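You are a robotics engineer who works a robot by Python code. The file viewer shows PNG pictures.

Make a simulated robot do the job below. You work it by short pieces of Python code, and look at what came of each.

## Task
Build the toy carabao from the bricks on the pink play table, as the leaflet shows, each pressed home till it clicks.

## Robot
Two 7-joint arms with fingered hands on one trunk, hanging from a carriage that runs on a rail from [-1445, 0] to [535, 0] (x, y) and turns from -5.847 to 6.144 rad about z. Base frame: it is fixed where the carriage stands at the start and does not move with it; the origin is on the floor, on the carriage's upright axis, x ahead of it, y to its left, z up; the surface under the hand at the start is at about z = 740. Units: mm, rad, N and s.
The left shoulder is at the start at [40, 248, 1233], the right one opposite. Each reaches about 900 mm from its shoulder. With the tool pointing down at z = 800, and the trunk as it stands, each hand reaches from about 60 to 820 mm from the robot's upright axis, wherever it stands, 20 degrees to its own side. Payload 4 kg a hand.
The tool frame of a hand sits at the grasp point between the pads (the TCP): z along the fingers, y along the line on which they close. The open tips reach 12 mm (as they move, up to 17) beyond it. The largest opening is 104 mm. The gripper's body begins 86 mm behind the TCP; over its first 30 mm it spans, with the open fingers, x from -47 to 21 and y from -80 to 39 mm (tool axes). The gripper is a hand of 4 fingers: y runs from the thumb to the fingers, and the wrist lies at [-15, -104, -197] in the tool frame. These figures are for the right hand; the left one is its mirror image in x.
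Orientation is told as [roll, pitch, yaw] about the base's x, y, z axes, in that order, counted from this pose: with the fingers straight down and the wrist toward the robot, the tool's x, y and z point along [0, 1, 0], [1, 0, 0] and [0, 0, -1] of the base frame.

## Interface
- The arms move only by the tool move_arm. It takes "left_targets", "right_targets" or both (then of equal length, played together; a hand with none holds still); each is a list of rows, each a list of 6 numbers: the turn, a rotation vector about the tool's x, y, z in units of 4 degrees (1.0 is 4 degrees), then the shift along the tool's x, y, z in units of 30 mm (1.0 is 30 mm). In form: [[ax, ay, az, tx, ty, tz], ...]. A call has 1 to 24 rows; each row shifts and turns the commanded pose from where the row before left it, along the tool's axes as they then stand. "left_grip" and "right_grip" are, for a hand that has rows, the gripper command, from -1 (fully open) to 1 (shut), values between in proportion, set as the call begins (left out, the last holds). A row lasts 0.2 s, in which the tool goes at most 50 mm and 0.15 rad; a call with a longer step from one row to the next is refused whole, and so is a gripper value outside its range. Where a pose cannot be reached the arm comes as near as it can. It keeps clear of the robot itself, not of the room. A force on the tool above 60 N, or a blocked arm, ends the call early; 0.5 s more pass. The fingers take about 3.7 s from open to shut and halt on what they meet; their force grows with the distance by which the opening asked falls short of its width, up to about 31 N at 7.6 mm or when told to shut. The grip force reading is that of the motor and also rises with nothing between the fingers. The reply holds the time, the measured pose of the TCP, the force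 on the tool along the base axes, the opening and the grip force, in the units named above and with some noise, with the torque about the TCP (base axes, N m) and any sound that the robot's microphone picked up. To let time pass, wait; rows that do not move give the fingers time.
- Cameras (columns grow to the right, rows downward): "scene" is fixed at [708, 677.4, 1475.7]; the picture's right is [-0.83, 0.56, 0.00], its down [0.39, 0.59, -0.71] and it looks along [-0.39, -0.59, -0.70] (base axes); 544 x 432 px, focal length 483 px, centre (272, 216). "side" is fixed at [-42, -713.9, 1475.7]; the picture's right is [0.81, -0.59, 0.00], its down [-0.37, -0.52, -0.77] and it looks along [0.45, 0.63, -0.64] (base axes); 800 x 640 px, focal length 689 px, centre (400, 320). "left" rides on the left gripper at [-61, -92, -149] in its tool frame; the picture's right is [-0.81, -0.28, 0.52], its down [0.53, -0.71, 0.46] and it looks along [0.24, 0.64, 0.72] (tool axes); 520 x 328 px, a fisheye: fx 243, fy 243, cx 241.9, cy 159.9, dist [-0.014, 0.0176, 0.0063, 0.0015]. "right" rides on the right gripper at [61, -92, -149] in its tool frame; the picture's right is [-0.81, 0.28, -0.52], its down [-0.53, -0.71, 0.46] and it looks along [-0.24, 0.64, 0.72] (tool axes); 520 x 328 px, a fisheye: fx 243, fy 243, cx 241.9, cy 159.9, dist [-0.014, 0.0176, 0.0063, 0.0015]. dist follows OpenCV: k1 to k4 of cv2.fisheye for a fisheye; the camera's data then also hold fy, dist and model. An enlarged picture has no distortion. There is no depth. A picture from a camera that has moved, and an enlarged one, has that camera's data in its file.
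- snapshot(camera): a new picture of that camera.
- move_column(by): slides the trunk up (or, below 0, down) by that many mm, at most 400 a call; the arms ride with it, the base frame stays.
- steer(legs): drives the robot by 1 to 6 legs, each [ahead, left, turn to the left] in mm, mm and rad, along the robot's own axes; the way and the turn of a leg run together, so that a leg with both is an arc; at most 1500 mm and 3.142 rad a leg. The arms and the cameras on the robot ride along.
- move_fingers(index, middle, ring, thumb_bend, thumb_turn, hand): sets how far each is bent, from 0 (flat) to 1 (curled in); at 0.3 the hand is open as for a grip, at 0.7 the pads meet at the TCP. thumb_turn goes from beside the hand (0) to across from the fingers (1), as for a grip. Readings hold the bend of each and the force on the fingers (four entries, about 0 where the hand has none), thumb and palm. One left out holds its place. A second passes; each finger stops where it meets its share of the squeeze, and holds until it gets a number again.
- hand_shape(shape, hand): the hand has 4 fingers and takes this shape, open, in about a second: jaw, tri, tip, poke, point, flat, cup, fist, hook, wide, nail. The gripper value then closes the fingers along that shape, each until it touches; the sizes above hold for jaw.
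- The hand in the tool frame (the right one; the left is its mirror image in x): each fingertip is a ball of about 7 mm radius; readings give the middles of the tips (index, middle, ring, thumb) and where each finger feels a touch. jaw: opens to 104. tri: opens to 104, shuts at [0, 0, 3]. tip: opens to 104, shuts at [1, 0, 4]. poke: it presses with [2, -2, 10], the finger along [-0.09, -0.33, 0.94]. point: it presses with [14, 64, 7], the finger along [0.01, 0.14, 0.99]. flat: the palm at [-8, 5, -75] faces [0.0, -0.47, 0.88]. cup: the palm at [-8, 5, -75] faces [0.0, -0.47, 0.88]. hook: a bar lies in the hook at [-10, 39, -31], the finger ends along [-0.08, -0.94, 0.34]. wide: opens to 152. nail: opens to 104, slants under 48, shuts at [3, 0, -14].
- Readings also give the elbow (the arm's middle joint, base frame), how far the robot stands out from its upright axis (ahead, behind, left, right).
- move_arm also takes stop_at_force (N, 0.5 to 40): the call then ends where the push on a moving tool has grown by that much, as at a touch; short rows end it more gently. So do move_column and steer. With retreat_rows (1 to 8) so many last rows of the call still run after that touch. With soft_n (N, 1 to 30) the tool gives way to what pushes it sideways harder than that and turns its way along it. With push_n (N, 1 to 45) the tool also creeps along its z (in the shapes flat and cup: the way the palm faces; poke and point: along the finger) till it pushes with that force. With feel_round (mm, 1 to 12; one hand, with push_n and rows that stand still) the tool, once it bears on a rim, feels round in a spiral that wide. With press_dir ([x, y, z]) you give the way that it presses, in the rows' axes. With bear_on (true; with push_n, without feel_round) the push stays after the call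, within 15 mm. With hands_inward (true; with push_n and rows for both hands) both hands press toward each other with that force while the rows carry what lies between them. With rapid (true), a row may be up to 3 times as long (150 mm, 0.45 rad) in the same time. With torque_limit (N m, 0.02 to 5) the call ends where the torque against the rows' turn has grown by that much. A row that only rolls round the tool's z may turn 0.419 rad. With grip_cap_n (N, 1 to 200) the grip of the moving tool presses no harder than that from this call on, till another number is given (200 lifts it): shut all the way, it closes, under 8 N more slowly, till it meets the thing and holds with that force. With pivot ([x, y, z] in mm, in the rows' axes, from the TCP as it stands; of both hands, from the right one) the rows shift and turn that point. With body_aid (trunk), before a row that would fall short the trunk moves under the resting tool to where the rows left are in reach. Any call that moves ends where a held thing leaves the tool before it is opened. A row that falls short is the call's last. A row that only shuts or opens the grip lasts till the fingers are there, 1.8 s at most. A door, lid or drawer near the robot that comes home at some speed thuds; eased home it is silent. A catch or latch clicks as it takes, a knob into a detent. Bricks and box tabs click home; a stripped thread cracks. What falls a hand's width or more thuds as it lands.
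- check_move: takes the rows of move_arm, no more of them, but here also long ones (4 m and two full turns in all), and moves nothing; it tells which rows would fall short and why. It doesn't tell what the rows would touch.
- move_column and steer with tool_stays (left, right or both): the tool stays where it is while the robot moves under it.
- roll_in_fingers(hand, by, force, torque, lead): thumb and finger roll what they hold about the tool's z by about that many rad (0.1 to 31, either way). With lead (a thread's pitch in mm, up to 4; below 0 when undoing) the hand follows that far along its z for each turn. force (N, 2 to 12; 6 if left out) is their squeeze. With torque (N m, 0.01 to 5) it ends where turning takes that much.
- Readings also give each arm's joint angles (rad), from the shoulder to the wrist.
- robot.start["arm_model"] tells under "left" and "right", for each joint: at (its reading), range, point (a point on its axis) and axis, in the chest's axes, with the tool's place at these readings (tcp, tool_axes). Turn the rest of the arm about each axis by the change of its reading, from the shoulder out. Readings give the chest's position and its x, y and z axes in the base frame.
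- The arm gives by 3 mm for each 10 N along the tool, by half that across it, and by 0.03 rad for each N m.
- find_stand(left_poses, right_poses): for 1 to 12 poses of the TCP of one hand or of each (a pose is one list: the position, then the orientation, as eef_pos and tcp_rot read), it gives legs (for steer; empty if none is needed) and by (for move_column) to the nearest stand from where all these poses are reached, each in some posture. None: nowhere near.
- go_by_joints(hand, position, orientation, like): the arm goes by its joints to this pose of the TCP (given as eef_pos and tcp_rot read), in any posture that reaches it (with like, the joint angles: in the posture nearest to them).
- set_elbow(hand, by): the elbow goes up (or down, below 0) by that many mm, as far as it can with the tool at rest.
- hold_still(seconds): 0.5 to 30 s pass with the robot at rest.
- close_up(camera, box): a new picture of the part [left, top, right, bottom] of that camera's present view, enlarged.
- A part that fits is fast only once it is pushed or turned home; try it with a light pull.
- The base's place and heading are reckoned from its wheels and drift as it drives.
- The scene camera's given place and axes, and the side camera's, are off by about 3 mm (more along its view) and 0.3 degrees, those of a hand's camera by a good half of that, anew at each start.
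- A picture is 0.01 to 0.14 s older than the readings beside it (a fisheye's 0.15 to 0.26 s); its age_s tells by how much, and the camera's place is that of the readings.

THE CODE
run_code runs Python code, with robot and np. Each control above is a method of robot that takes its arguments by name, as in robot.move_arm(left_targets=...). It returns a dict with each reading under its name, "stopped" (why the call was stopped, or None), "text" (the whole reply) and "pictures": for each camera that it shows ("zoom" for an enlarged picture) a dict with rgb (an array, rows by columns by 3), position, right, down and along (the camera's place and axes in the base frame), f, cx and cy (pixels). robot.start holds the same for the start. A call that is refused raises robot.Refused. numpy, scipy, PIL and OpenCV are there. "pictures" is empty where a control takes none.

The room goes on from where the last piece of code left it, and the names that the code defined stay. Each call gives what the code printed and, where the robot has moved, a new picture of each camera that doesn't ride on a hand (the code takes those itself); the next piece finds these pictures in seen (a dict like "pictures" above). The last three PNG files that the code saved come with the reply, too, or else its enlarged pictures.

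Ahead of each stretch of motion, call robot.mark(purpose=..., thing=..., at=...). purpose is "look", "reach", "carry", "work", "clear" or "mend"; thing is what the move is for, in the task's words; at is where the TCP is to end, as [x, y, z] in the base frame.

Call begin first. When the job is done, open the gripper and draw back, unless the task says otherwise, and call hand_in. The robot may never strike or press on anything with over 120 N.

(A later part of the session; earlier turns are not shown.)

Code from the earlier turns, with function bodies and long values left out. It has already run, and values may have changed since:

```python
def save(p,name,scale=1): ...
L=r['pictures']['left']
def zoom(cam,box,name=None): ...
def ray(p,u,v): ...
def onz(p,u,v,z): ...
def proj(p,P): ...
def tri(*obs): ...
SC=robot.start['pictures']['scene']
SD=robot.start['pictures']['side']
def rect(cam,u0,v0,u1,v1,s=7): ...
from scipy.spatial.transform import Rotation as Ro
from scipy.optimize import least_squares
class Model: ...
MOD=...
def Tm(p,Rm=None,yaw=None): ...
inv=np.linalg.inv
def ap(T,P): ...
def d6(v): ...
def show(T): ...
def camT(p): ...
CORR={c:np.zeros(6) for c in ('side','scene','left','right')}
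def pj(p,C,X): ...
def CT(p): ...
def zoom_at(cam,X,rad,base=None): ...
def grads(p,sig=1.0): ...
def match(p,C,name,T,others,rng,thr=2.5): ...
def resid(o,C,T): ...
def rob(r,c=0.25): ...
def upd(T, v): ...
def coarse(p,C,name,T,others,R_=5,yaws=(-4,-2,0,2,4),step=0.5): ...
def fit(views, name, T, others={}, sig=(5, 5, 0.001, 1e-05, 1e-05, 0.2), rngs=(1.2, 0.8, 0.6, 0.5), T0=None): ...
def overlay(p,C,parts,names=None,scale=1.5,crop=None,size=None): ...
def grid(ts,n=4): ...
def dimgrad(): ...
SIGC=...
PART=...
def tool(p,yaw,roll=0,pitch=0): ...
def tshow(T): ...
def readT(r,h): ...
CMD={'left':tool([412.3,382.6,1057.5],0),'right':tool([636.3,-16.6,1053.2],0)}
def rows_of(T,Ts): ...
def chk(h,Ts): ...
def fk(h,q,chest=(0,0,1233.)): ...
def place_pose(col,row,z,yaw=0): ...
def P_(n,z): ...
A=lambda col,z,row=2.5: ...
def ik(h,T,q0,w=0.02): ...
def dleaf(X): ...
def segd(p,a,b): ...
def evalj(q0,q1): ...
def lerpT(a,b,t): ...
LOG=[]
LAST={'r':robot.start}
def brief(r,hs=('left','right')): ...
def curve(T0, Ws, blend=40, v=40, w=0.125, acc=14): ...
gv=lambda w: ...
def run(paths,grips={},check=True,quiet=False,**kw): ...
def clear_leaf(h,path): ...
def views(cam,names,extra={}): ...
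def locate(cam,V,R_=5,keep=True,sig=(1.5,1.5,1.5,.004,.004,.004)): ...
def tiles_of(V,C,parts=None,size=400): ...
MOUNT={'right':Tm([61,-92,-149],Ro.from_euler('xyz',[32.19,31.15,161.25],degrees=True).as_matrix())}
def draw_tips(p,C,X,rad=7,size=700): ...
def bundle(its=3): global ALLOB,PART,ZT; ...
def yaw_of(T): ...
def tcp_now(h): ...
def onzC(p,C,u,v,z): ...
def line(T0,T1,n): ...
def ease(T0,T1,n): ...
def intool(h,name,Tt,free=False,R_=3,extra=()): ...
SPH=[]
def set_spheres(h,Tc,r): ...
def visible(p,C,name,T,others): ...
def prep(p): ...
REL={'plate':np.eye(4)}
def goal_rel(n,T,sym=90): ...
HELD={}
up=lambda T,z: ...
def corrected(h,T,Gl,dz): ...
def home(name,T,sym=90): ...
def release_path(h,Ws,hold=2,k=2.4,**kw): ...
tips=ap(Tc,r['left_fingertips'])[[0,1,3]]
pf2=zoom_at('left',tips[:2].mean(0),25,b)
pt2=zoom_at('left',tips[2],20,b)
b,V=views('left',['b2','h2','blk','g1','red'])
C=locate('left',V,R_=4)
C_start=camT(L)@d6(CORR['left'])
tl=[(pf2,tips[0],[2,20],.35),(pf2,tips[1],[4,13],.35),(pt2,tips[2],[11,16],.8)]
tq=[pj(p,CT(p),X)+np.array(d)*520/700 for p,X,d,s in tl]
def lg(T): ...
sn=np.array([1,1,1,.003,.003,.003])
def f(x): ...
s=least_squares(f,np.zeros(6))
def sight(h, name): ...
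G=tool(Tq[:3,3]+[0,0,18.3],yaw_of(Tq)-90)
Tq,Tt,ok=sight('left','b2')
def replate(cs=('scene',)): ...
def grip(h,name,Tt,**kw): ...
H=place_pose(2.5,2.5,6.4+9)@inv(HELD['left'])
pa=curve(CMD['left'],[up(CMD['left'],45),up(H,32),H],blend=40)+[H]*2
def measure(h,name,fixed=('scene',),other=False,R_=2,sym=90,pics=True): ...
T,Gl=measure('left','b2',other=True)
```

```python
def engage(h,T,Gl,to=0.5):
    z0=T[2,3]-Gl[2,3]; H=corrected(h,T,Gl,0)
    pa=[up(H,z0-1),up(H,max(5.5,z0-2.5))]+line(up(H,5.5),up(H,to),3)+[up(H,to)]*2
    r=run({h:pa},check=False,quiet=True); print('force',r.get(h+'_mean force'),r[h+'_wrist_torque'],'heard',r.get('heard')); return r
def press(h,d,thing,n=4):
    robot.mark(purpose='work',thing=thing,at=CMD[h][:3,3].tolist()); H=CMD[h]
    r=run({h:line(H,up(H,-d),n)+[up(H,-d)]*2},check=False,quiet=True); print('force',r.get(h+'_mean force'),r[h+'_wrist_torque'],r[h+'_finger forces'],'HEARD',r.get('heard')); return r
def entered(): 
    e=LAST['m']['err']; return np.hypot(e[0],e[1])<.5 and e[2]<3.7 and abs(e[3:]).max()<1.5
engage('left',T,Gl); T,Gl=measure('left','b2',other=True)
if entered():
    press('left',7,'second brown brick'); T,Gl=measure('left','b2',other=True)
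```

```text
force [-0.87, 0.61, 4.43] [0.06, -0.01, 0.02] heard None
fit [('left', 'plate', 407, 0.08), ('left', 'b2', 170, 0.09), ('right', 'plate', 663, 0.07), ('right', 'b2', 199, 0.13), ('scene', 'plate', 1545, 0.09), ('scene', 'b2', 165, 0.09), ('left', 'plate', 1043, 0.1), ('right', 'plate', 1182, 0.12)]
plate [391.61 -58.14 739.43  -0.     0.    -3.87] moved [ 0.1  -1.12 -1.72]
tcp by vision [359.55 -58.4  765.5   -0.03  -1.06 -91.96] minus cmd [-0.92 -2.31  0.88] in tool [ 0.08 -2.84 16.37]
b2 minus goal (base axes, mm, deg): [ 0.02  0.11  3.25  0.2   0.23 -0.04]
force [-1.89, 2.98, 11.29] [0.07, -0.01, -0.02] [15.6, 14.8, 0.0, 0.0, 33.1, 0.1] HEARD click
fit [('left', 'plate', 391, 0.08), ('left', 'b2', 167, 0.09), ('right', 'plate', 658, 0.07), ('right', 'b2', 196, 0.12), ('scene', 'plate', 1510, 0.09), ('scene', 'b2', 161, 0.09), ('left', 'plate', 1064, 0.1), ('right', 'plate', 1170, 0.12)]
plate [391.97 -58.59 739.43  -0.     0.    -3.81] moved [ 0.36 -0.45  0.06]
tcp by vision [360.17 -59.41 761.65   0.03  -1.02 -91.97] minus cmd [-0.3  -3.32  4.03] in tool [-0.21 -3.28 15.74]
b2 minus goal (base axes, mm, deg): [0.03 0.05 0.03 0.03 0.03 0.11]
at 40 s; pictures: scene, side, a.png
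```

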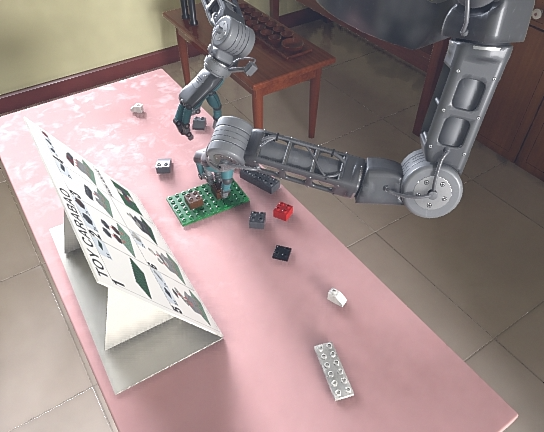

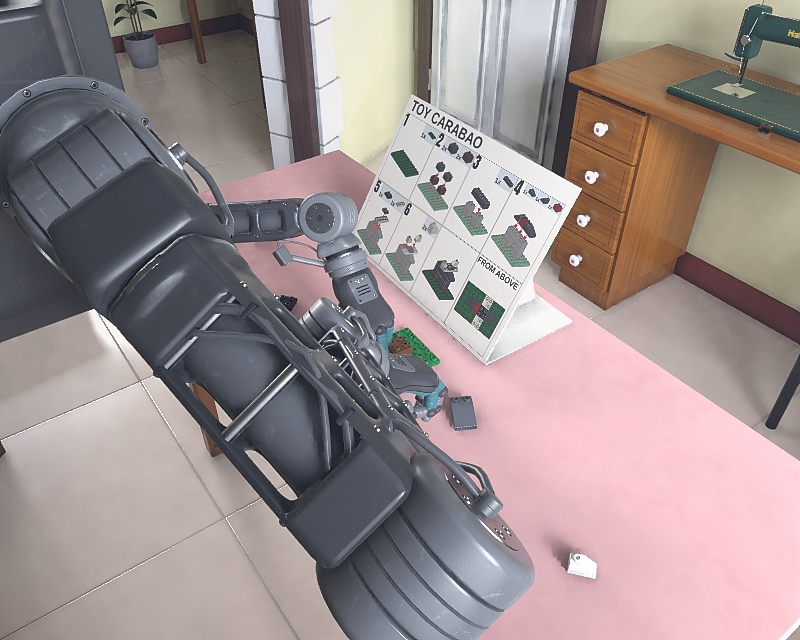

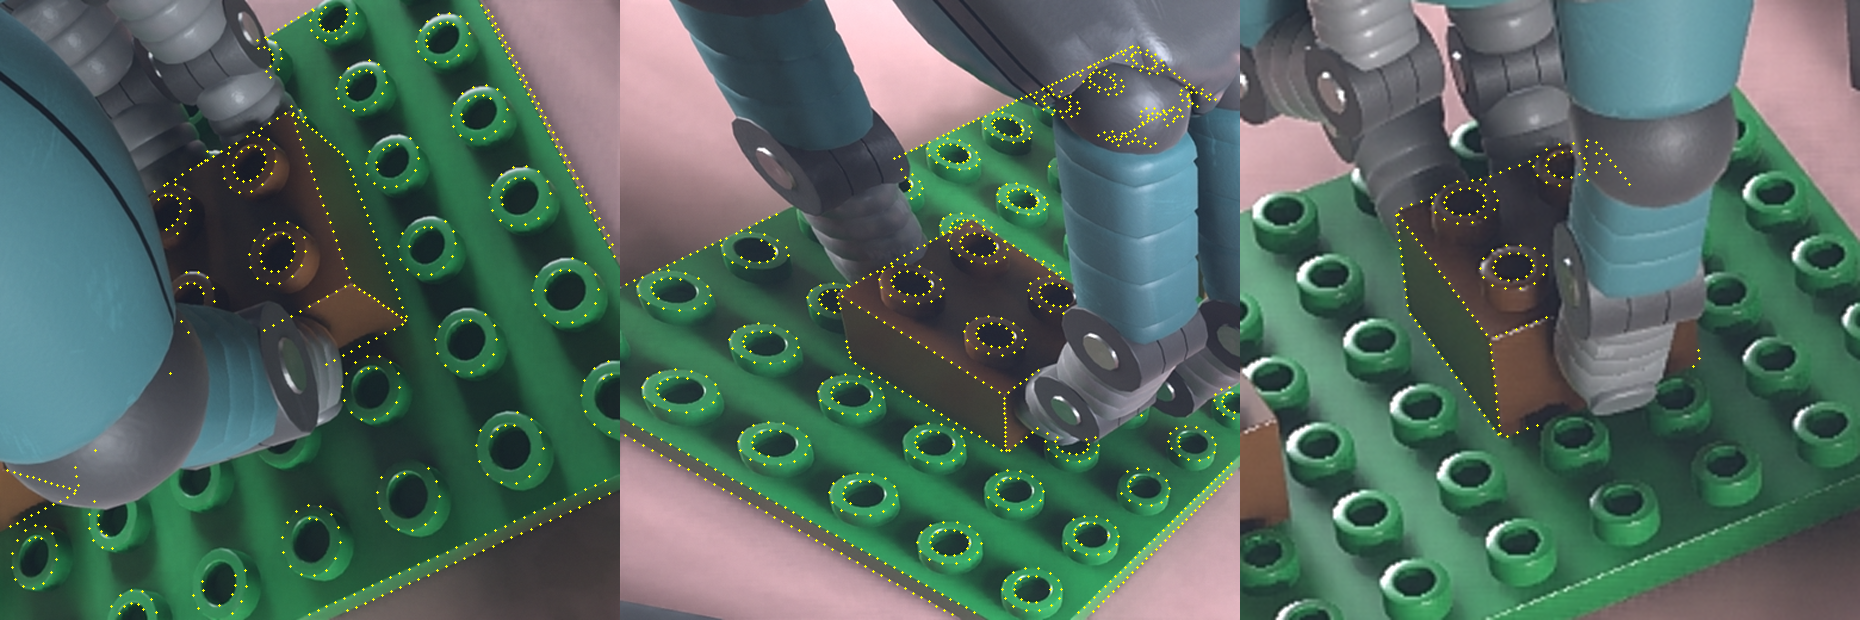

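```python
home('b2',T)
W=tool([345,135,803],-45)
robot.mark(purpose='clear',thing='second brown brick',at=W[:3,3].tolist())
r=run({'left':release_path('left',lambda U:[up(U,48),W],blend=28)},{'left':gv(54)},quiet=True)
robot.mark(purpose='reach',thing='first grey leg brick',at=P_('g2',758).tolist())
W=tool(P_('g2',790),yaw_of(PART['g2']))
r=run({'right':curve(CMD['right'],[W])+[W]},quiet=True)
Tq,Tt,ok=sight('right','g2'); assert ok
G=tool(Tq[:3,3]+[0,0,17.5],yaw_of(Tq))
r=run({'right':ease(CMD['right'],G,4)},quiet=True)
Tq,Tt,ok=sight('right','g2'); assert ok and np.hypot(*Tt[:2,3])<2.5
replate()
assert grip('right','g2',Tt)
H=place_pose(6.5,2.5,25.6+10)@inv(HELD['right']); H=Tm([1,2,0])@H; print(tshow(H))
pa=curve(CMD['right'],[tool(P_('g2',792)+[4,3,0],-3),up(H,24),H],blend=30)+[H]*2; print(len(pa),clear_leaf('right',pa)); print([tshow(x)[:3].round().tolist() for x in pa])
robot.mark(purpose='carry',thing='first grey leg brick',at=up(H,-10)[:3,3].tolist())
r=run({'right':pa},quiet=True)
T,Gl=measure('right','g2')
```

```text
g2 seen [ 272.62 -151.31  739.64   -0.      0.03   -2.92] map [ 273.93 -155.12  739.43    0.      0.     -3.01] in tool [ 3.43 -0.67 51.42] [('right', 221, 260, 0.035)]
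g2 seen [ 275.03 -152.04  737.45    0.02    0.01   -2.54] map [ 273.93 -155.12  739.43    0.      0.     -3.01] in tool [-1.64  1.51 17.06] [('right', 173, 195, 0.079)]
plate [391.35 -58.13 739.43  -0.     0.    -3.97] [('scene', 1707, 1755, 0.091)]
gap 21.3 [14.7, 15.6, 0.0, 0.1, 30.4, 0.0] [[8.4, 17.3, 4.1], [-5.9, 18.9, 4.2], [-25.0, -6.5, -60.4], [-0.3, -21.2, 3.1]] [[8.9, 13.6, 4.2], [-5.9, 15.7, 4.1], None, [-0.2, -17.3, 3.0]] [0.5, -0.8, -1.7]
g2 in tool [-1.74 -1.53 15.47] world [ 272.02 -152.37  739.35   -0.04    0.57   -1.46] [('right', 139, 160, 0.041)]
[425.79 -56.7  790.51  -0.16  -0.62  -5.23]
11 64.26024097279722
[[274.0, -152.0, 762.0], [278.0, -151.0, 781.0], [301.0, -137.0, 795.0], [331.0, -118.0, 800.0], [361.0, -98.0, 805.0], [392.0, -79.0, 809.0], [418.0, -62.0, 811.0], [426.0, -57.0, 797.0], [426.0, -57.0, 791.0], [426.0, -57.0, 791.0], [426.0, -57.0, 791.0]]
fit [('right', 'plate', 407, 0.06), ('right', 'g2', 146, 0.03), ('scene', 'plate', 1461, 0.09), ('scene', 'g2', 224, 0.09), ('right', 'plate', 1220, 0.1)]
plate [391.36 -58.22 739.43  -0.     0.    -3.94] moved [ 0.01 -0.09  0.03]
tcp by vision [424.61 -57.47 788.11  -0.03  -0.62  -5.26] minus cmd [-1.19 -0.77 -2.4 ] in tool [-1.54 -2.49 15.02]
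g2 minus goal (base axes, mm, deg): [-1.13  1.62  8.04 -0.09 -0.64 -2.94]
at 50 s; pictures: scene, side, g.png, a.png
```

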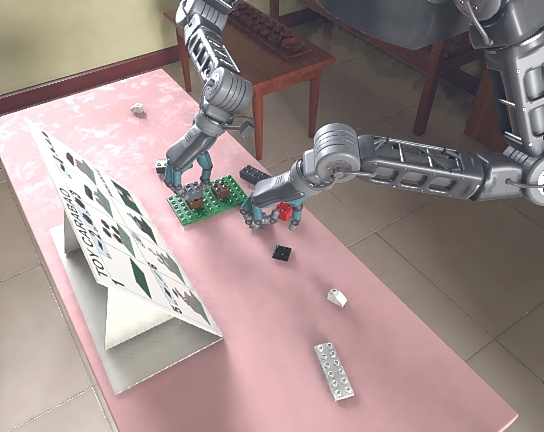

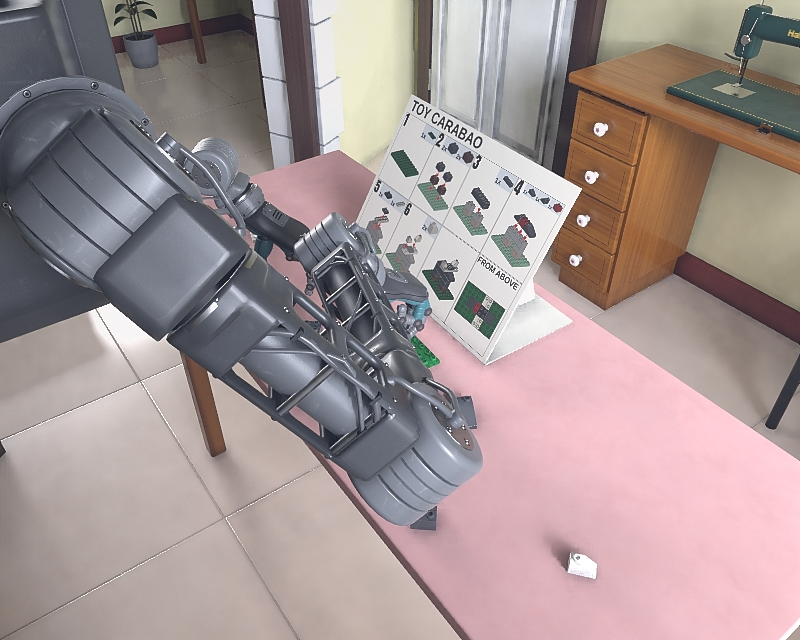

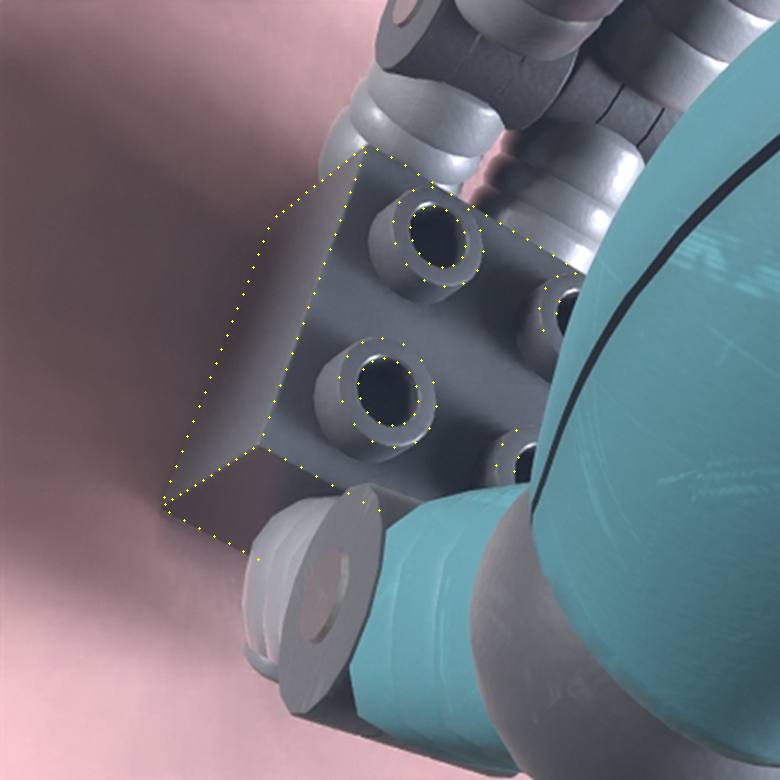

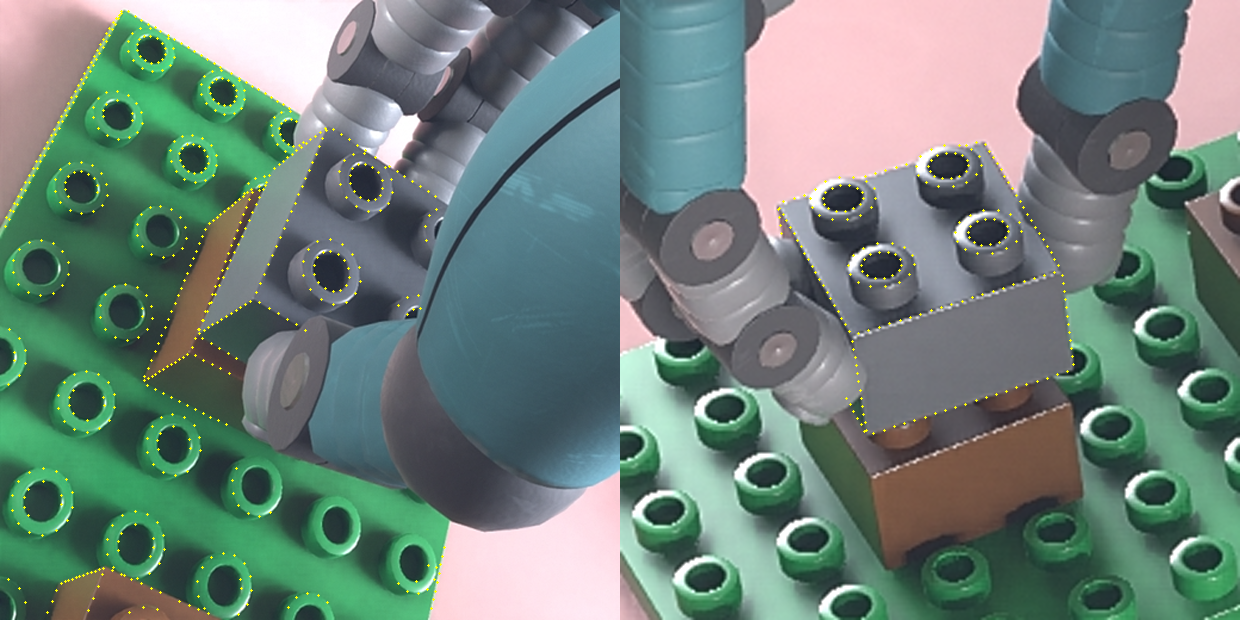

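```python
engage('right',T,Gl); T,Gl=measure('right','g2')
if entered():
    press('right',7,'first grey leg brick'); T,Gl=measure('right','g2')
```

```text
force [-0.8, -0.33, 4.64] [0.0, 0.04, 0.02] heard None
fit [('right', 'plate', 431, 0.06), ('right', 'g2', 145, 0.03), ('scene', 'plate', 1438, 0.09), ('scene', 'g2', 228, 0.09), ('right', 'plate', 1237, 0.1)]
plate [391.37 -58.21 739.43  -0.     0.    -3.92] moved [0.01 0.01 0.02]
tcp by vision [426.68 -58.62 783.94  -0.05  -0.23  -2.2 ] minus cmd [-0.33 -0.46  1.01] in tool [-1.11 -2.49 14.85]
g2 minus goal (base axes, mm, deg): [ 0.91  0.75  4.05 -0.3   0.09  2.73]
at 51 s; pictures: scene, side, a.png
```

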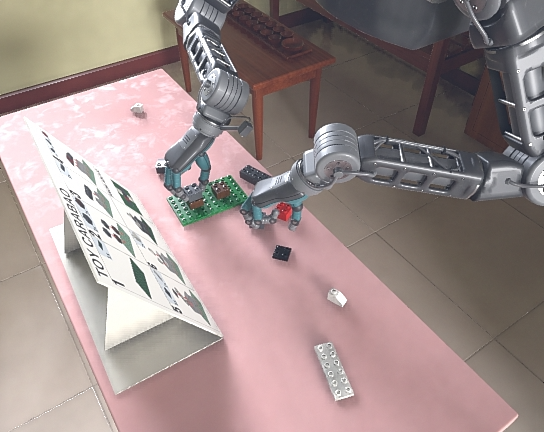

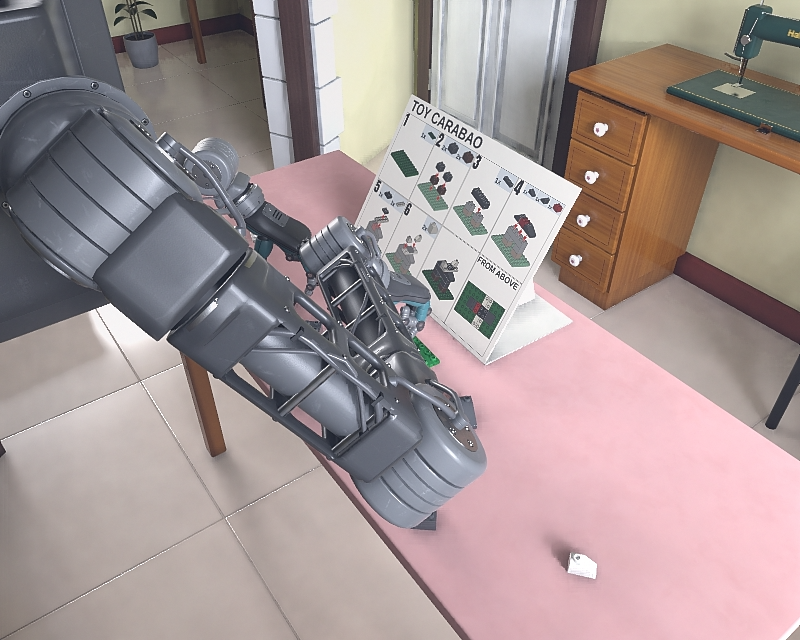

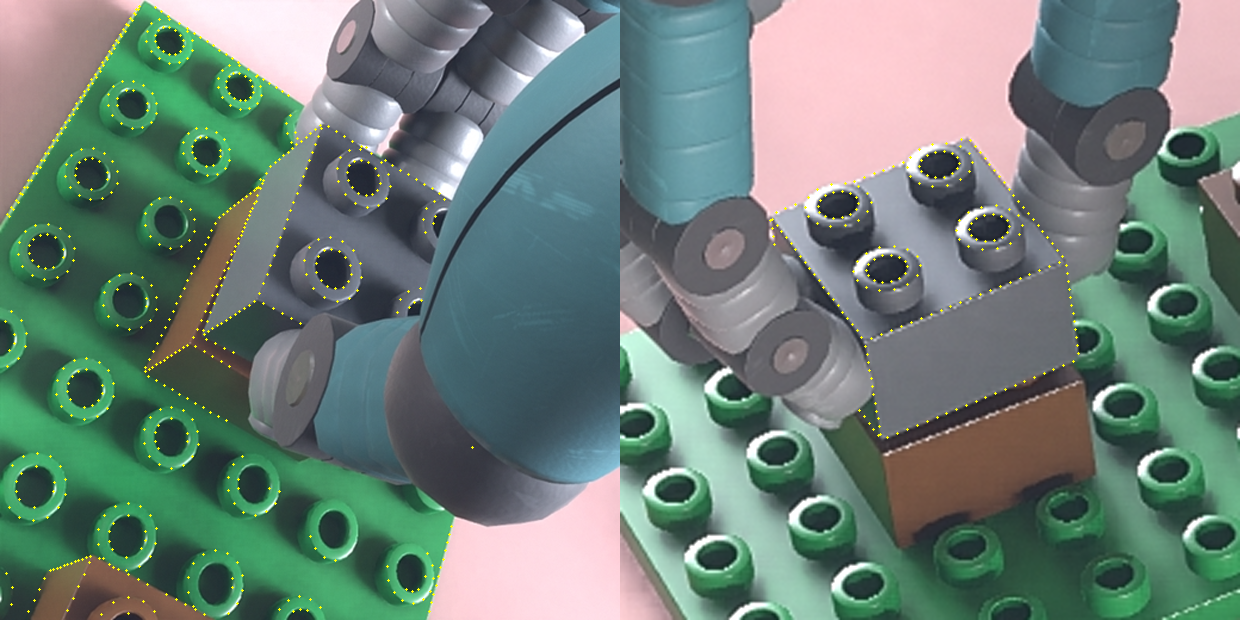

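```python
for l in LOG[-3:]: print(l['clock'],l['right_fingertips'],l.get('right_touch'),l['right_finger forces'])
def reseat(h,T,Gl,k=0.8,lift=3.0):
    e=LAST['m']['err']; U=CMD[h]
    T2=Tm(T[:3,3]-[e[0],e[1],0],Ro.from_euler('z',-k*e[5],degrees=True).as_matrix()@T[:3,:3]); H=T2@inv(T)@U
    r=run({h:[up(U,lift),up(H,lift),up(H,lift*.6),H,H,H]},check=False,quiet=True); print('force',r.get(h+'_mean force'),r[h+'_wrist_torque'],'heard',r.get('heard'))
robot.mark(purpose='work',thing='first grey leg brick',at=CMD['right'][:3,3].tolist())
reseat('right',T,Gl); T,Gl=measure('right','g2')
if entered():
    press('right',7,'first grey leg brick'); T,Gl=measure('right','g2')
```

```text
47.4 [[8.4, 17.3, 4.1], [-5.9, 18.9, 4.2], [-25.0, -6.5, -60.4], [-0.3, -21.2, 3.1]] [[8.9, 13.6, 4.2], [-5.9, 15.7, 4.1], None, [-0.2, -17.3, 3.0]] [14.7, 15.6, 0.0, 0.1, 30.4, 0.0]
49.8 [[8.7, 19.4, 3.5], [-8.4, 18.0, 2.7], [-25.2, -6.1, -66.5], [1.2, -21.8, 3.4]] [[8.6, 14.9, 3.8], [-8.7, 14.4, 3.0], None, [1.0, -16.7, 3.4]] [16.3, 14.4, 0.1, 0.0, 30.7, 0.0]
51.3 [[9.6, 17.9, 3.3], [-6.9, 18.0, 4.5], [-25.7, -4.3, -66.1], [1.2, -21.8, 3.4]] [[8.7, 14.2, 3.6], [-6.9, 14.2, 3.6], None, [0.2, -16.8, 2.3]] [14.6, 15.9, 0.1, 0.0, 31.4, 0.1]
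force [-0.04, 0.66, 3.85] [-0.02, -0.01, 0.05] heard None
fit [('right', 'plate', 417, 0.06), ('right', 'g2', 142, 0.04), ('scene', 'plate', 1437, 0.09), ('scene', 'g2', 230, 0.09), ('right', 'plate', 1189, 0.1)]
plate [391.05 -58.12 739.43  -0.     0.    -3.97] moved [-0.32  0.09 -0.05]
tcp by vision [425.36 -59.02 783.16   0.03  -0.27  -4.14] minus cmd [-0.79 -0.    0.22] in tool [-1.41 -2.31 14.9 ]
g2 minus goal (base axes, mm, deg): [ 0.05  0.08  3.22  0.22  0.02 -0.11]
force [-2.72, -0.31, 11.24] [0.0, 0.08, 0.0] [14.5, 15.8, 0.0, 0.1, 33.0, 0.1] HEARD click
fit [('right', 'plate', 406, 0.07), ('right', 'g2', 142, 0.04), ('scene', 'plate', 1401, 0.09), ('scene', 'g2', 232, 0.09), ('right', 'plate', 1208, 0.1)]
plate [391.07 -58.14 739.43  -0.     0.    -3.98] moved [ 0.02 -0.02 -0.01]
tcp by vision [425.94 -58.75 779.45   0.13  -0.32  -4.1 ] minus cmd [-0.21  0.27  3.51] in tool [-1.82 -2.82 14.29]
g2 minus goal (base axes, mm, deg): [ 0.09  0.02  0.11 -0.61 -0.1  -0.08]
at 54 s; pictures: scene, side, a.png
```

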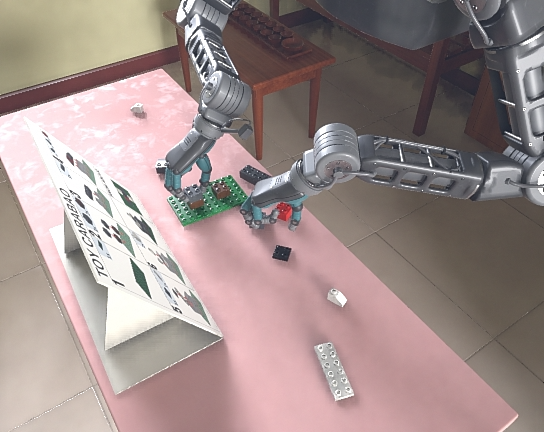

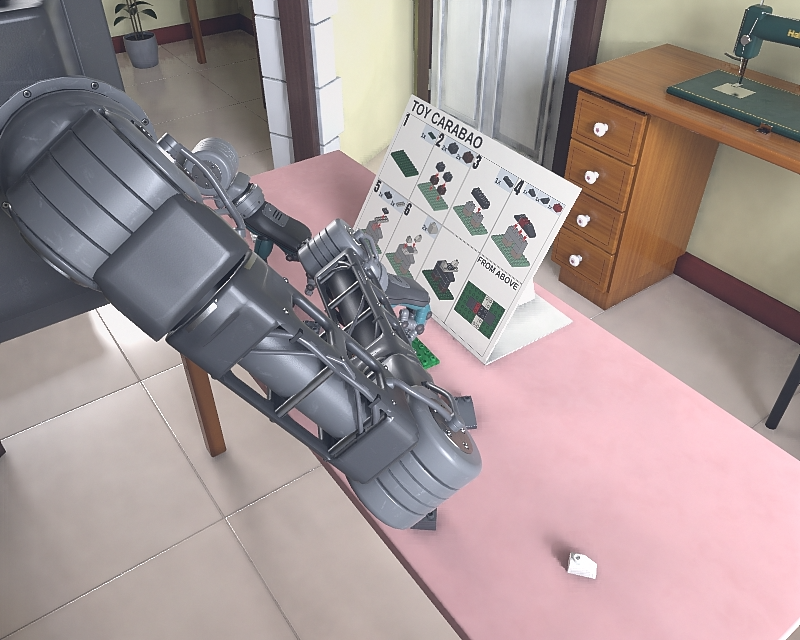

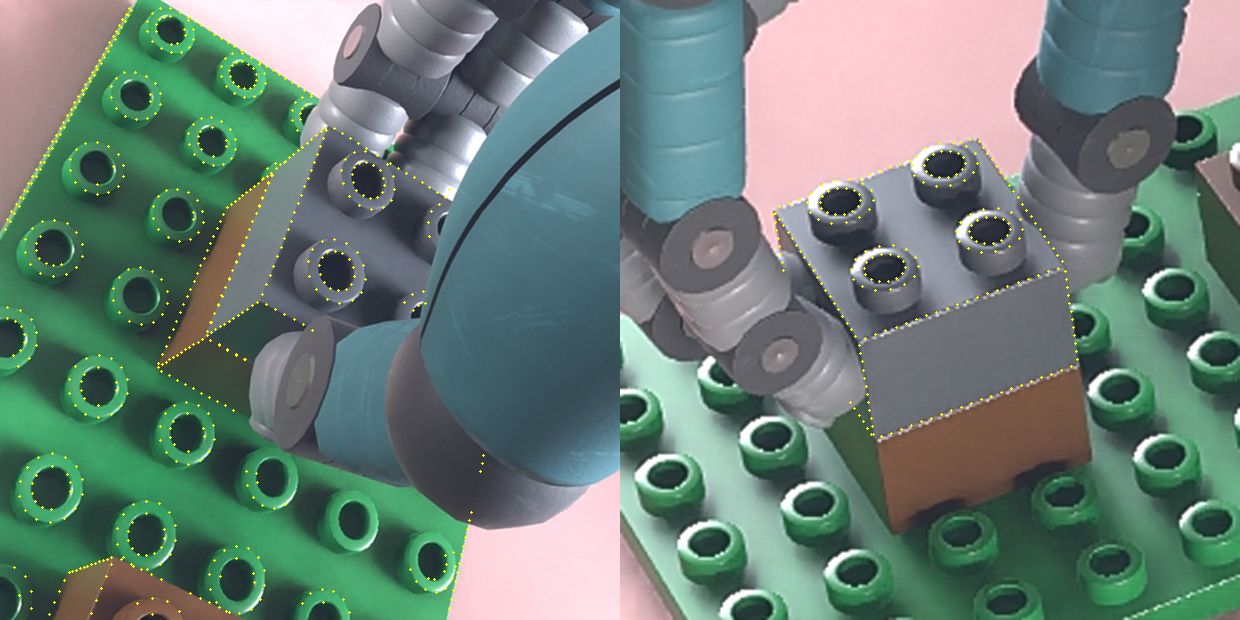

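```python
home('g2',T)
W=tool([315,-210,812],17.7)
robot.mark(purpose='clear',thing='first grey leg brick',at=W[:3,3].tolist())
r=run({'right':release_path('right',lambda U:[up(U,45),W],blend=24)},{'right':gv(54)},quiet=True)
robot.mark(purpose='reach',thing='second grey leg brick',at=P_('g1',758).tolist())
W=tool(P_('g1',792)+[1,2,0],yaw_of(PART['g1']))
r=run({'left':curve(CMD['left'],[W])+[W]*2},quiet=True)
Tq,Tt,ok=sight('left','g1'); assert ok
G=tool(Tq[:3,3]+[0,0,17.8],yaw_of(Tq))
r=run({'left':ease(CMD['left'],G,4)},quiet=True)
Tq,Tt,ok=sight('left','g1'); assert ok and np.hypot(*Tt[:2,3])<2.5
assert grip('left','g1',Tt)
H=place_pose(2.5,2.5,25.6+10,-90)@inv(HELD['left']); H=Tm([1,1.5,0])@H; print(tshow(H))
pa=curve(CMD['left'],[up(CMD['left'],45),up(H,22),H],blend=30)+[H]*2; print(len(pa)); print([tshow(x)[[0,1,2,5]].round().tolist() for x in pa])
robot.mark(purpose='carry',thing='second grey leg brick',at=up(H,-10)[:3,3].tolist())
r=run({'left':pa},quiet=True)
T,Gl=measure('left','g1',other=True)
```

```text
g1 seen [339.84  64.93 739.72  -0.06   0.05 -40.29] map [337.95  63.51 739.43   0.     0.   -40.29] in tool [ 0.74 -0.61 52.56] [('left', 225, 247, 0.059)]
g1 seen [341.54  63.46 740.87  -0.09   0.   -40.48] map [337.95  63.51 739.43   0.     0.   -40.29] in tool [-0.12  0.28 18.91] [('left', 198, 224, 0.072)]
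gap 22.2 [15.9, 13.7, 0.0, 0.1, 29.6, 0.0] [[-7.5, 19.1, 3.6], [10.7, 19.8, 2.7], [25.0, -6.3, -60.6], [-0.1, -21.0, 2.6]] [[-7.3, 15.2, 3.6], [10.6, 14.6, 3.0], None, [0.0, -16.9, 2.4]] [-0.5, 0.1, 0.5]
g1 in tool [-0.49 -2.31 18.  ] world [339.38  64.9  741.91   0.28   0.46 -40.49] [('left', 176, 187, 0.083)]
[360.61 -56.64 793.05  -0.36  -0.4  -93.66]
14
[[339.0, 67.0, 764.0, -40.0], [339.0, 66.0, 784.0, -40.0], [341.0, 56.0, 803.0, -45.0], [343.0, 40.0, 805.0, -52.0], [346.0, 24.0, 807.0, -59.0], [349.0, 9.0, 808.0, -65.0], [352.0, -7.0, 810.0, -72.0], [355.0, -22.0, 811.0, -79.0], [357.0, -38.0, 813.0, -86.0], [360.0, -52.0, 813.0, -91.0], [361.0, -57.0, 800.0, -94.0], [361.0, -57.0, 793.0, -94.0], [361.0, -57.0, 793.0, -94.0], [361.0, -57.0, 793.0, -94.0]]
fit [('left', 'plate', 425, 0.1), ('left', 'g1', 182, 0.09), ('right', 'plate', 558, 0.07), ('right', 'g1', 185, 0.1), ('scene', 'plate', 1490, 0.09), ('scene', 'g1', 133, 0.28), ('left', 'plate', 1027, 0.1), ('right', 'plate', 1188, 0.1)]
plate [390.48 -58.64 739.43  -0.     0.    -4.3 ] moved [-0.59 -0.5  -0.32]
tcp by vision [358.22 -60.24 792.31  -0.25  -0.37 -93.74] minus cmd [-2.39 -3.6  -0.73] in tool [-0.96 -2.7  17.83]
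g1 minus goal (base axes, mm, deg): [-1.21 -1.35  9.44 -0.24 -0.24 -2.42]
at 64 s; pictures: scene, side, g.png, a.png
```

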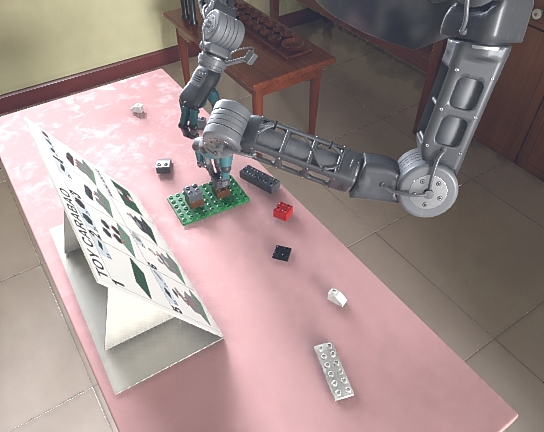

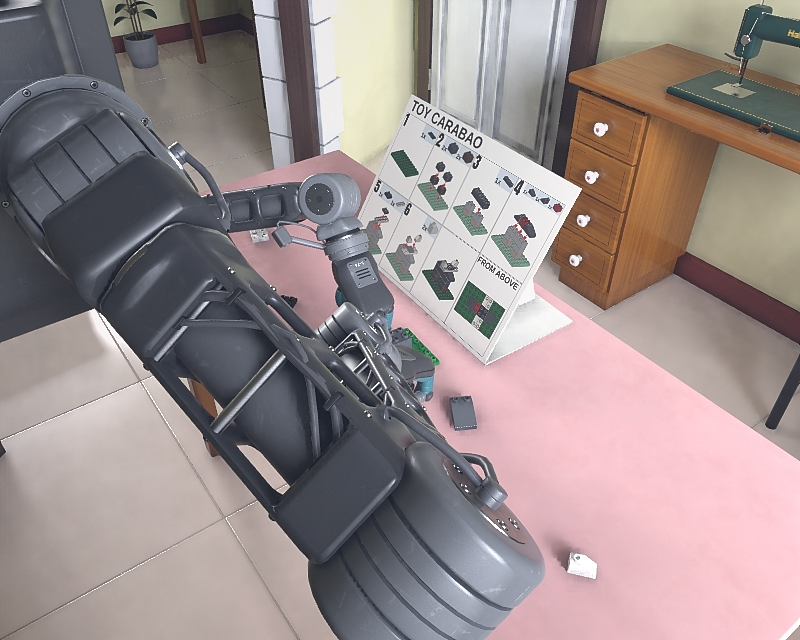

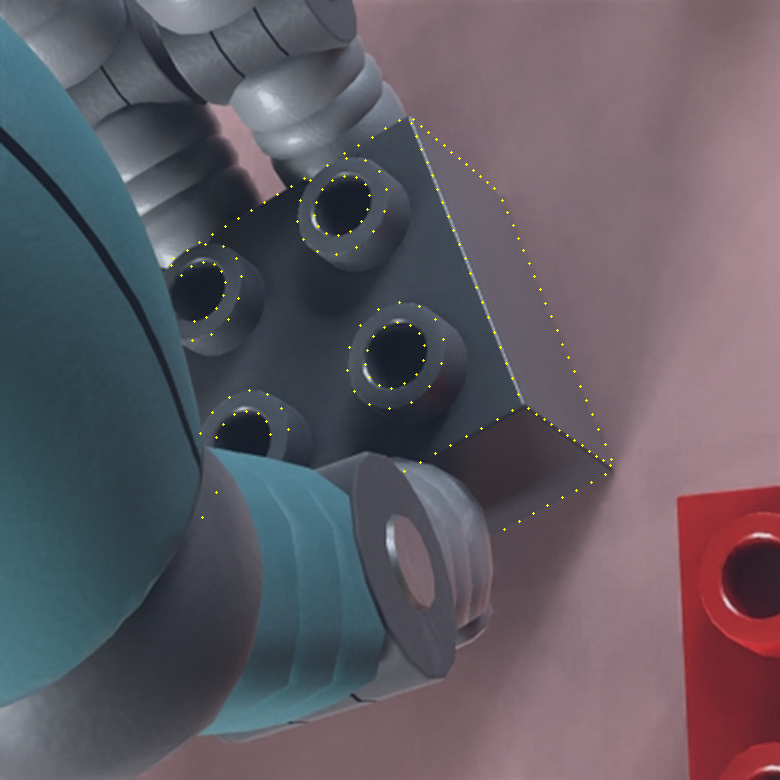

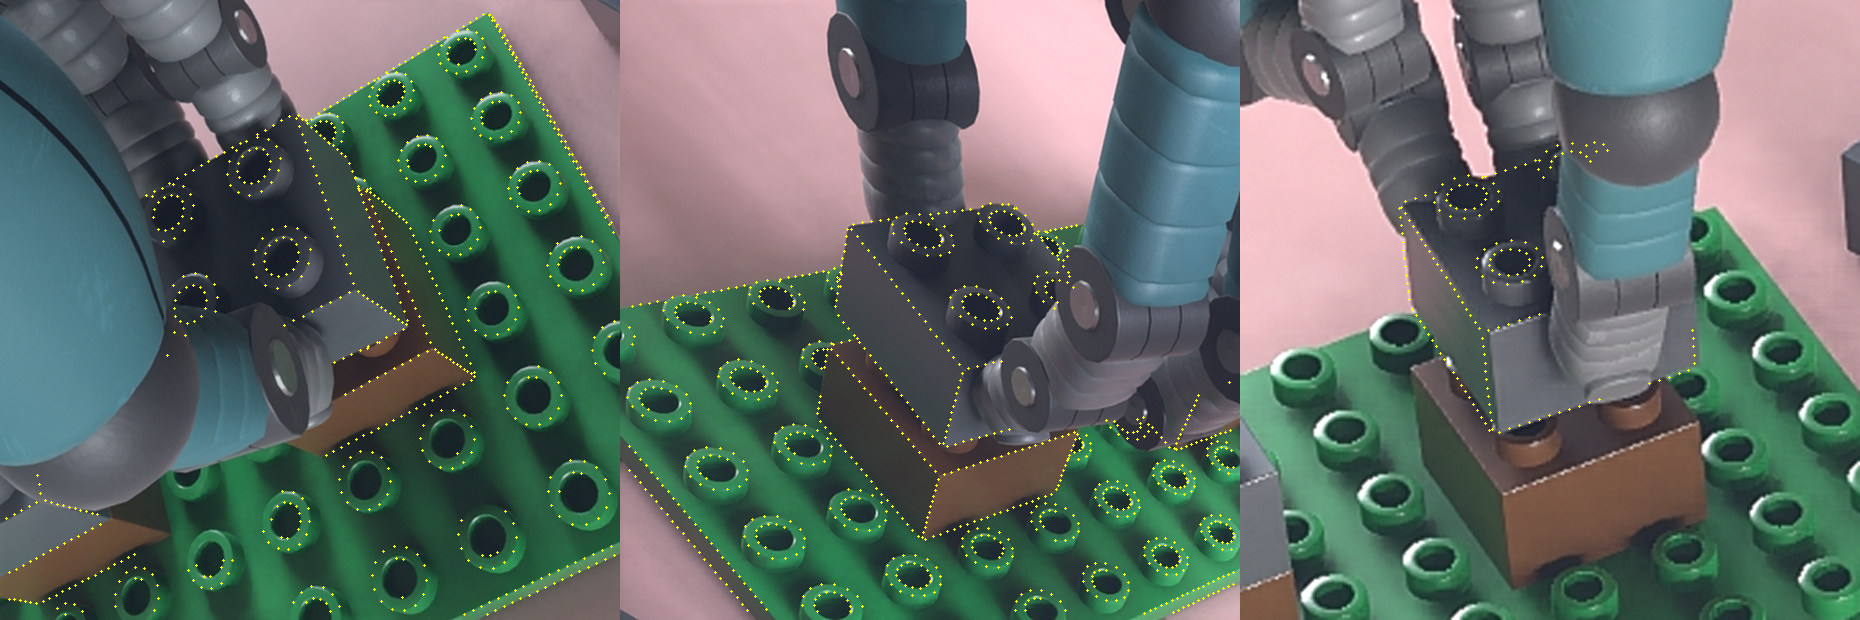

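```python
def partial(T,k=0.35,d=(0,0,0)):
    e=LAST['m']['err']; return Tm(T[:3,3]+d,Ro.from_euler('z',-k*e[5],degrees=True).as_matrix()@T[:3,:3])
q=LAST['m']['pfx'][0]; Ts,info=fit([(q,CT(q))],'g1',T,LAST['m']['parts'],sig=(1,1,.1,.001,.001,.05)); print(show(Ts)-show(T),info)
engage('left',partial(T,.3,.7*(Ts[:3,3]-T[:3,3])),Gl); T,Gl=measure('left','g1',other=True)
if entered():
    press('left',7.5,'second grey leg brick'); T,Gl=measure('left','g1',other=True)
```

```text
[-0.56  0.06  0.    0.    0.01  1.21] [('scene', 157, 176, 0.089)]
force [-0.06, -0.23, 5.31] [0.01, -0.01, -0.02] heard None
fit [('left', 'plate', 422, 0.1), ('left', 'g1', 181, 0.09), ('right', 'plate', 556, 0.07), ('right', 'g1', 188, 0.1), ('scene', 'plate', 1477, 0.09), ('scene', 'g1', 155, 0.09), ('left', 'plate', 992, 0.1), ('right', 'plate', 1193, 0.1)]
plate [390.61 -58.2  739.43  -0.     0.    -4.24] moved [0.13 0.44 0.06]
tcp by vision [360.35 -58.5  785.54  -0.51  -0.31 -91.94] minus cmd [-1.91 -3.2   1.45] in tool [-1.53 -2.77 17.46]
g1 minus goal (base axes, mm, deg): [0.06 0.06 3.05 0.06 0.09 0.3 ]
force [-3.19, 2.01, 12.9] [0.05, 0.04, -0.07] [15.5, 14.3, 0.0, 0.1, 32.2, 0.1] HEARD click
fit [('left', 'plate', 423, 0.11), ('left', 'g1', 176, 0.09), ('right', 'plate', 564, 0.06), ('right', 'g1', 186, 0.09), ('scene', 'plate', 1475, 0.09), ('scene', 'g1', 149, 0.09), ('left', 'plate', 974, 0.1), ('right', 'plate', 1186, 0.1)]
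plate [390.79 -58.34 739.43  -0.     0.    -4.21] moved [ 0.18 -0.14  0.03]
tcp by vision [360.83 -58.87 781.97  -0.47  -0.33 -91.96] minus cmd [-1.43 -3.57  5.37] in tool [-1.9  -2.94 16.96]
g1 minus goal (base axes, mm, deg): [ 0.02  0.03 -0.02  0.2   0.22  0.41]
at 67 s; pictures: scene, side, a.png
```

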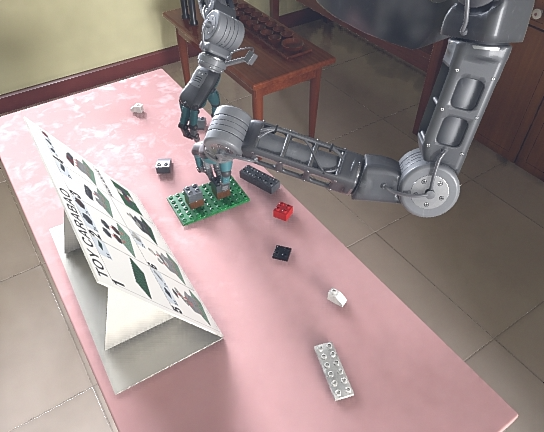

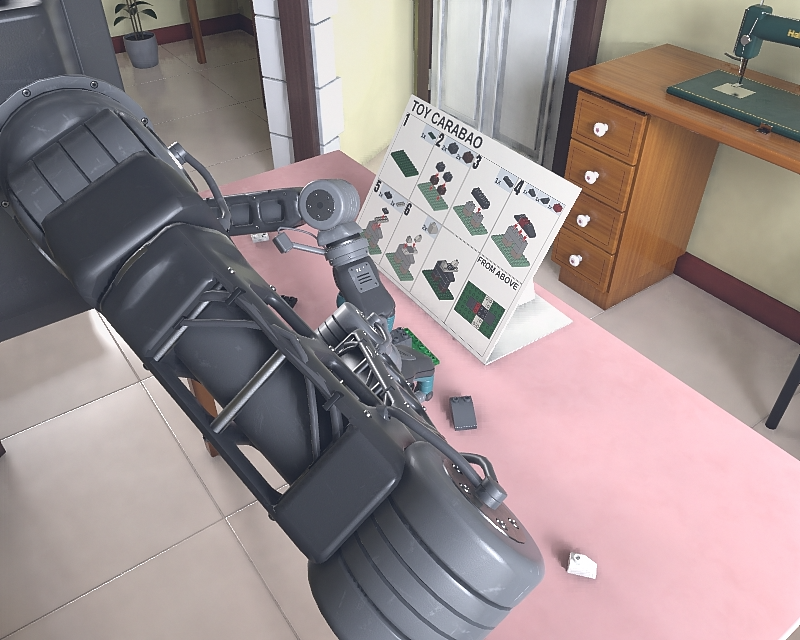

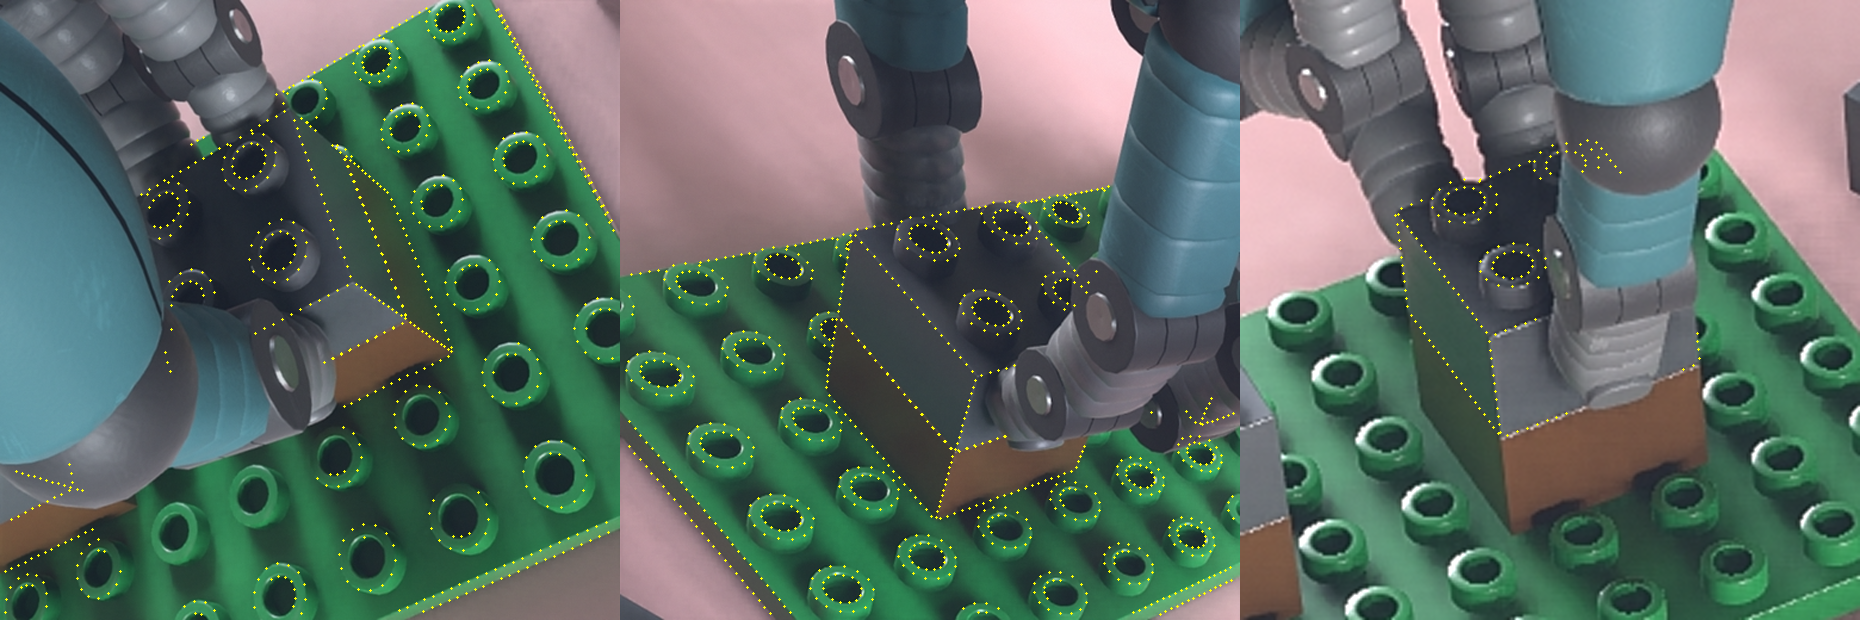

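```python
home('g1',T)
W=tool([305,150,808],-62.3)
robot.mark(purpose='clear',thing='second grey leg brick',at=W[:3,3].tolist())
r=run({'left':release_path('left',lambda U:[up(U,42),W],blend=22)},{'left':gv(54)},quiet=True)
robot.mark(purpose='reach',thing='long grey body brick',at=P_('body',757).tolist())
W=tool(P_('body',790)+[0,2,0],yaw_of(PART['body'])-90)
r=run({'right':curve(CMD['right'],[Tm([0,-35,15])@W,W])+[W]*2},quiet=True)
Tq,Tt,ok=sight('right','body'); assert ok
G=tool(Tq[:3,3]+[0,0,17.5],yaw_of(Tq)-90)
r=run({'right':ease(CMD['right'],G,4)},quiet=True)
Tq,Tt,ok=sight('right','body'); assert ok and np.hypot(*Tt[:2,3])<2.5
replate()
assert grip('right','body',Tt,grip_cap_n=20)
H=place_pose(4.5,2.5,44.8+11,180)@inv(HELD['right']); print(tshow(H))
pa=curve(CMD['right'],[tool(P_('body',818)+[3,0,0],24),up(H,14),H],blend=25)+[H]*2; print(len(pa)); print([tshow(x)[[0,1,2,5]].round().tolist() for x in pa])
robot.mark(purpose='carry',thing='long grey body brick',at=up(H,-11)[:3,3].tolist())
r=run({'right':pa},quiet=True)
T,Gl=measure('right','body',other=True,sym=180)
def newest(name,T):
    q=LAST['m']['pfx'][0]; Ts,info=fit([(q,CT(q))],name,T,LAST['m']['parts'],sig=(1,1,.1,.001,.001,.05)); print('scene alone minus fit',show(Ts)-show(T),info); return Ts
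Ts=newest('body',T)
```

```text
body seen [262.51 -43.78 738.54  -0.01  -0.05 107.8 ] map [262.98 -45.99 739.43   0.     0.   107.68] in tool [-1.66  1.61 49.07] [('right', 403, 467, 0.064)]
body seen [262.4  -44.93 739.11  -0.05  -0.05 107.73] map [262.98 -45.99 739.43   0.     0.   107.68] in tool [ 1.49 -1.06 17.01] [('right', 367, 392, 0.066)]
plate [390.73 -58.23 739.43  -0.     0.    -4.25] [('scene', 1520, 1573, 0.091)]
gap 22.8 [10.8, 9.0, 0.0, 0.0, 19.5, 0.0] [[10.4, 18.1, 5.5], [-8.7, 19.2, 2.6], [-25.3, -6.9, -60.9], [0.1, -22.0, 3.2]] [[10.0, 13.7, 4.1], [-8.8, 14.6, 3.6], None, [0.1, -17.1, 3.0]] [0.0, 0.7, 0.3]
body in tool [ 0.9  -2.93 16.62] world [260.85 -46.01 739.66   0.44   0.03 110.79] [('right', 341, 361, 0.07)]
[392.06 -55.55 811.87   0.26  -0.37  82.64]
15
[[265.0, -45.0, 765.0, 18.0], [265.0, -45.0, 785.0, 21.0], [269.0, -46.0, 815.0, 25.0], [284.0, -47.0, 819.0, 32.0], [298.0, -48.0, 820.0, 39.0], [313.0, -50.0, 821.0, 46.0], [328.0, -51.0, 822.0, 53.0], [343.0, -52.0, 823.0, 60.0], [357.0, -53.0, 824.0, 66.0], [372.0, -54.0, 825.0, 73.0], [385.0, -55.0, 825.0, 79.0], [392.0, -56.0, 819.0, 83.0], [392.0, -56.0, 812.0, 83.0], [392.0, -56.0, 812.0, 83.0], [392.0, -56.0, 812.0, 83.0]]
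fit [('right', 'plate', 1060, 0.1), ('right', 'body', 335, 0.09), ('left', 'plate', 871, 0.1), ('left', 'body', 220, 0.28), ('scene', 'plate', 1448, 0.09), ('scene', 'body', 349, 0.09), ('right', 'plate', 1135, 0.1), ('left', 'plate', 1079, 0.09)]
plate [390.7  -58.26 739.43  -0.     0.    -4.25] moved [-0.03 -0.03  0.  ]
tcp by vision [390.57 -54.83 810.17   0.26  -0.39  82.78] minus cmd [-1.49  0.72 -1.69] in tool [ 0.61 -2.81 16.82]
body minus goal (base axes, mm, deg): [-1.15  0.84  9.11 -0.26  0.04 -0.15]
scene alone minus fit [ 0.04  0.04  0.   -0.01  0.01 -0.07] [('scene', 351, 371, 0.089)]
at 79 s; pictures: scene, side, g.png, a.png
```

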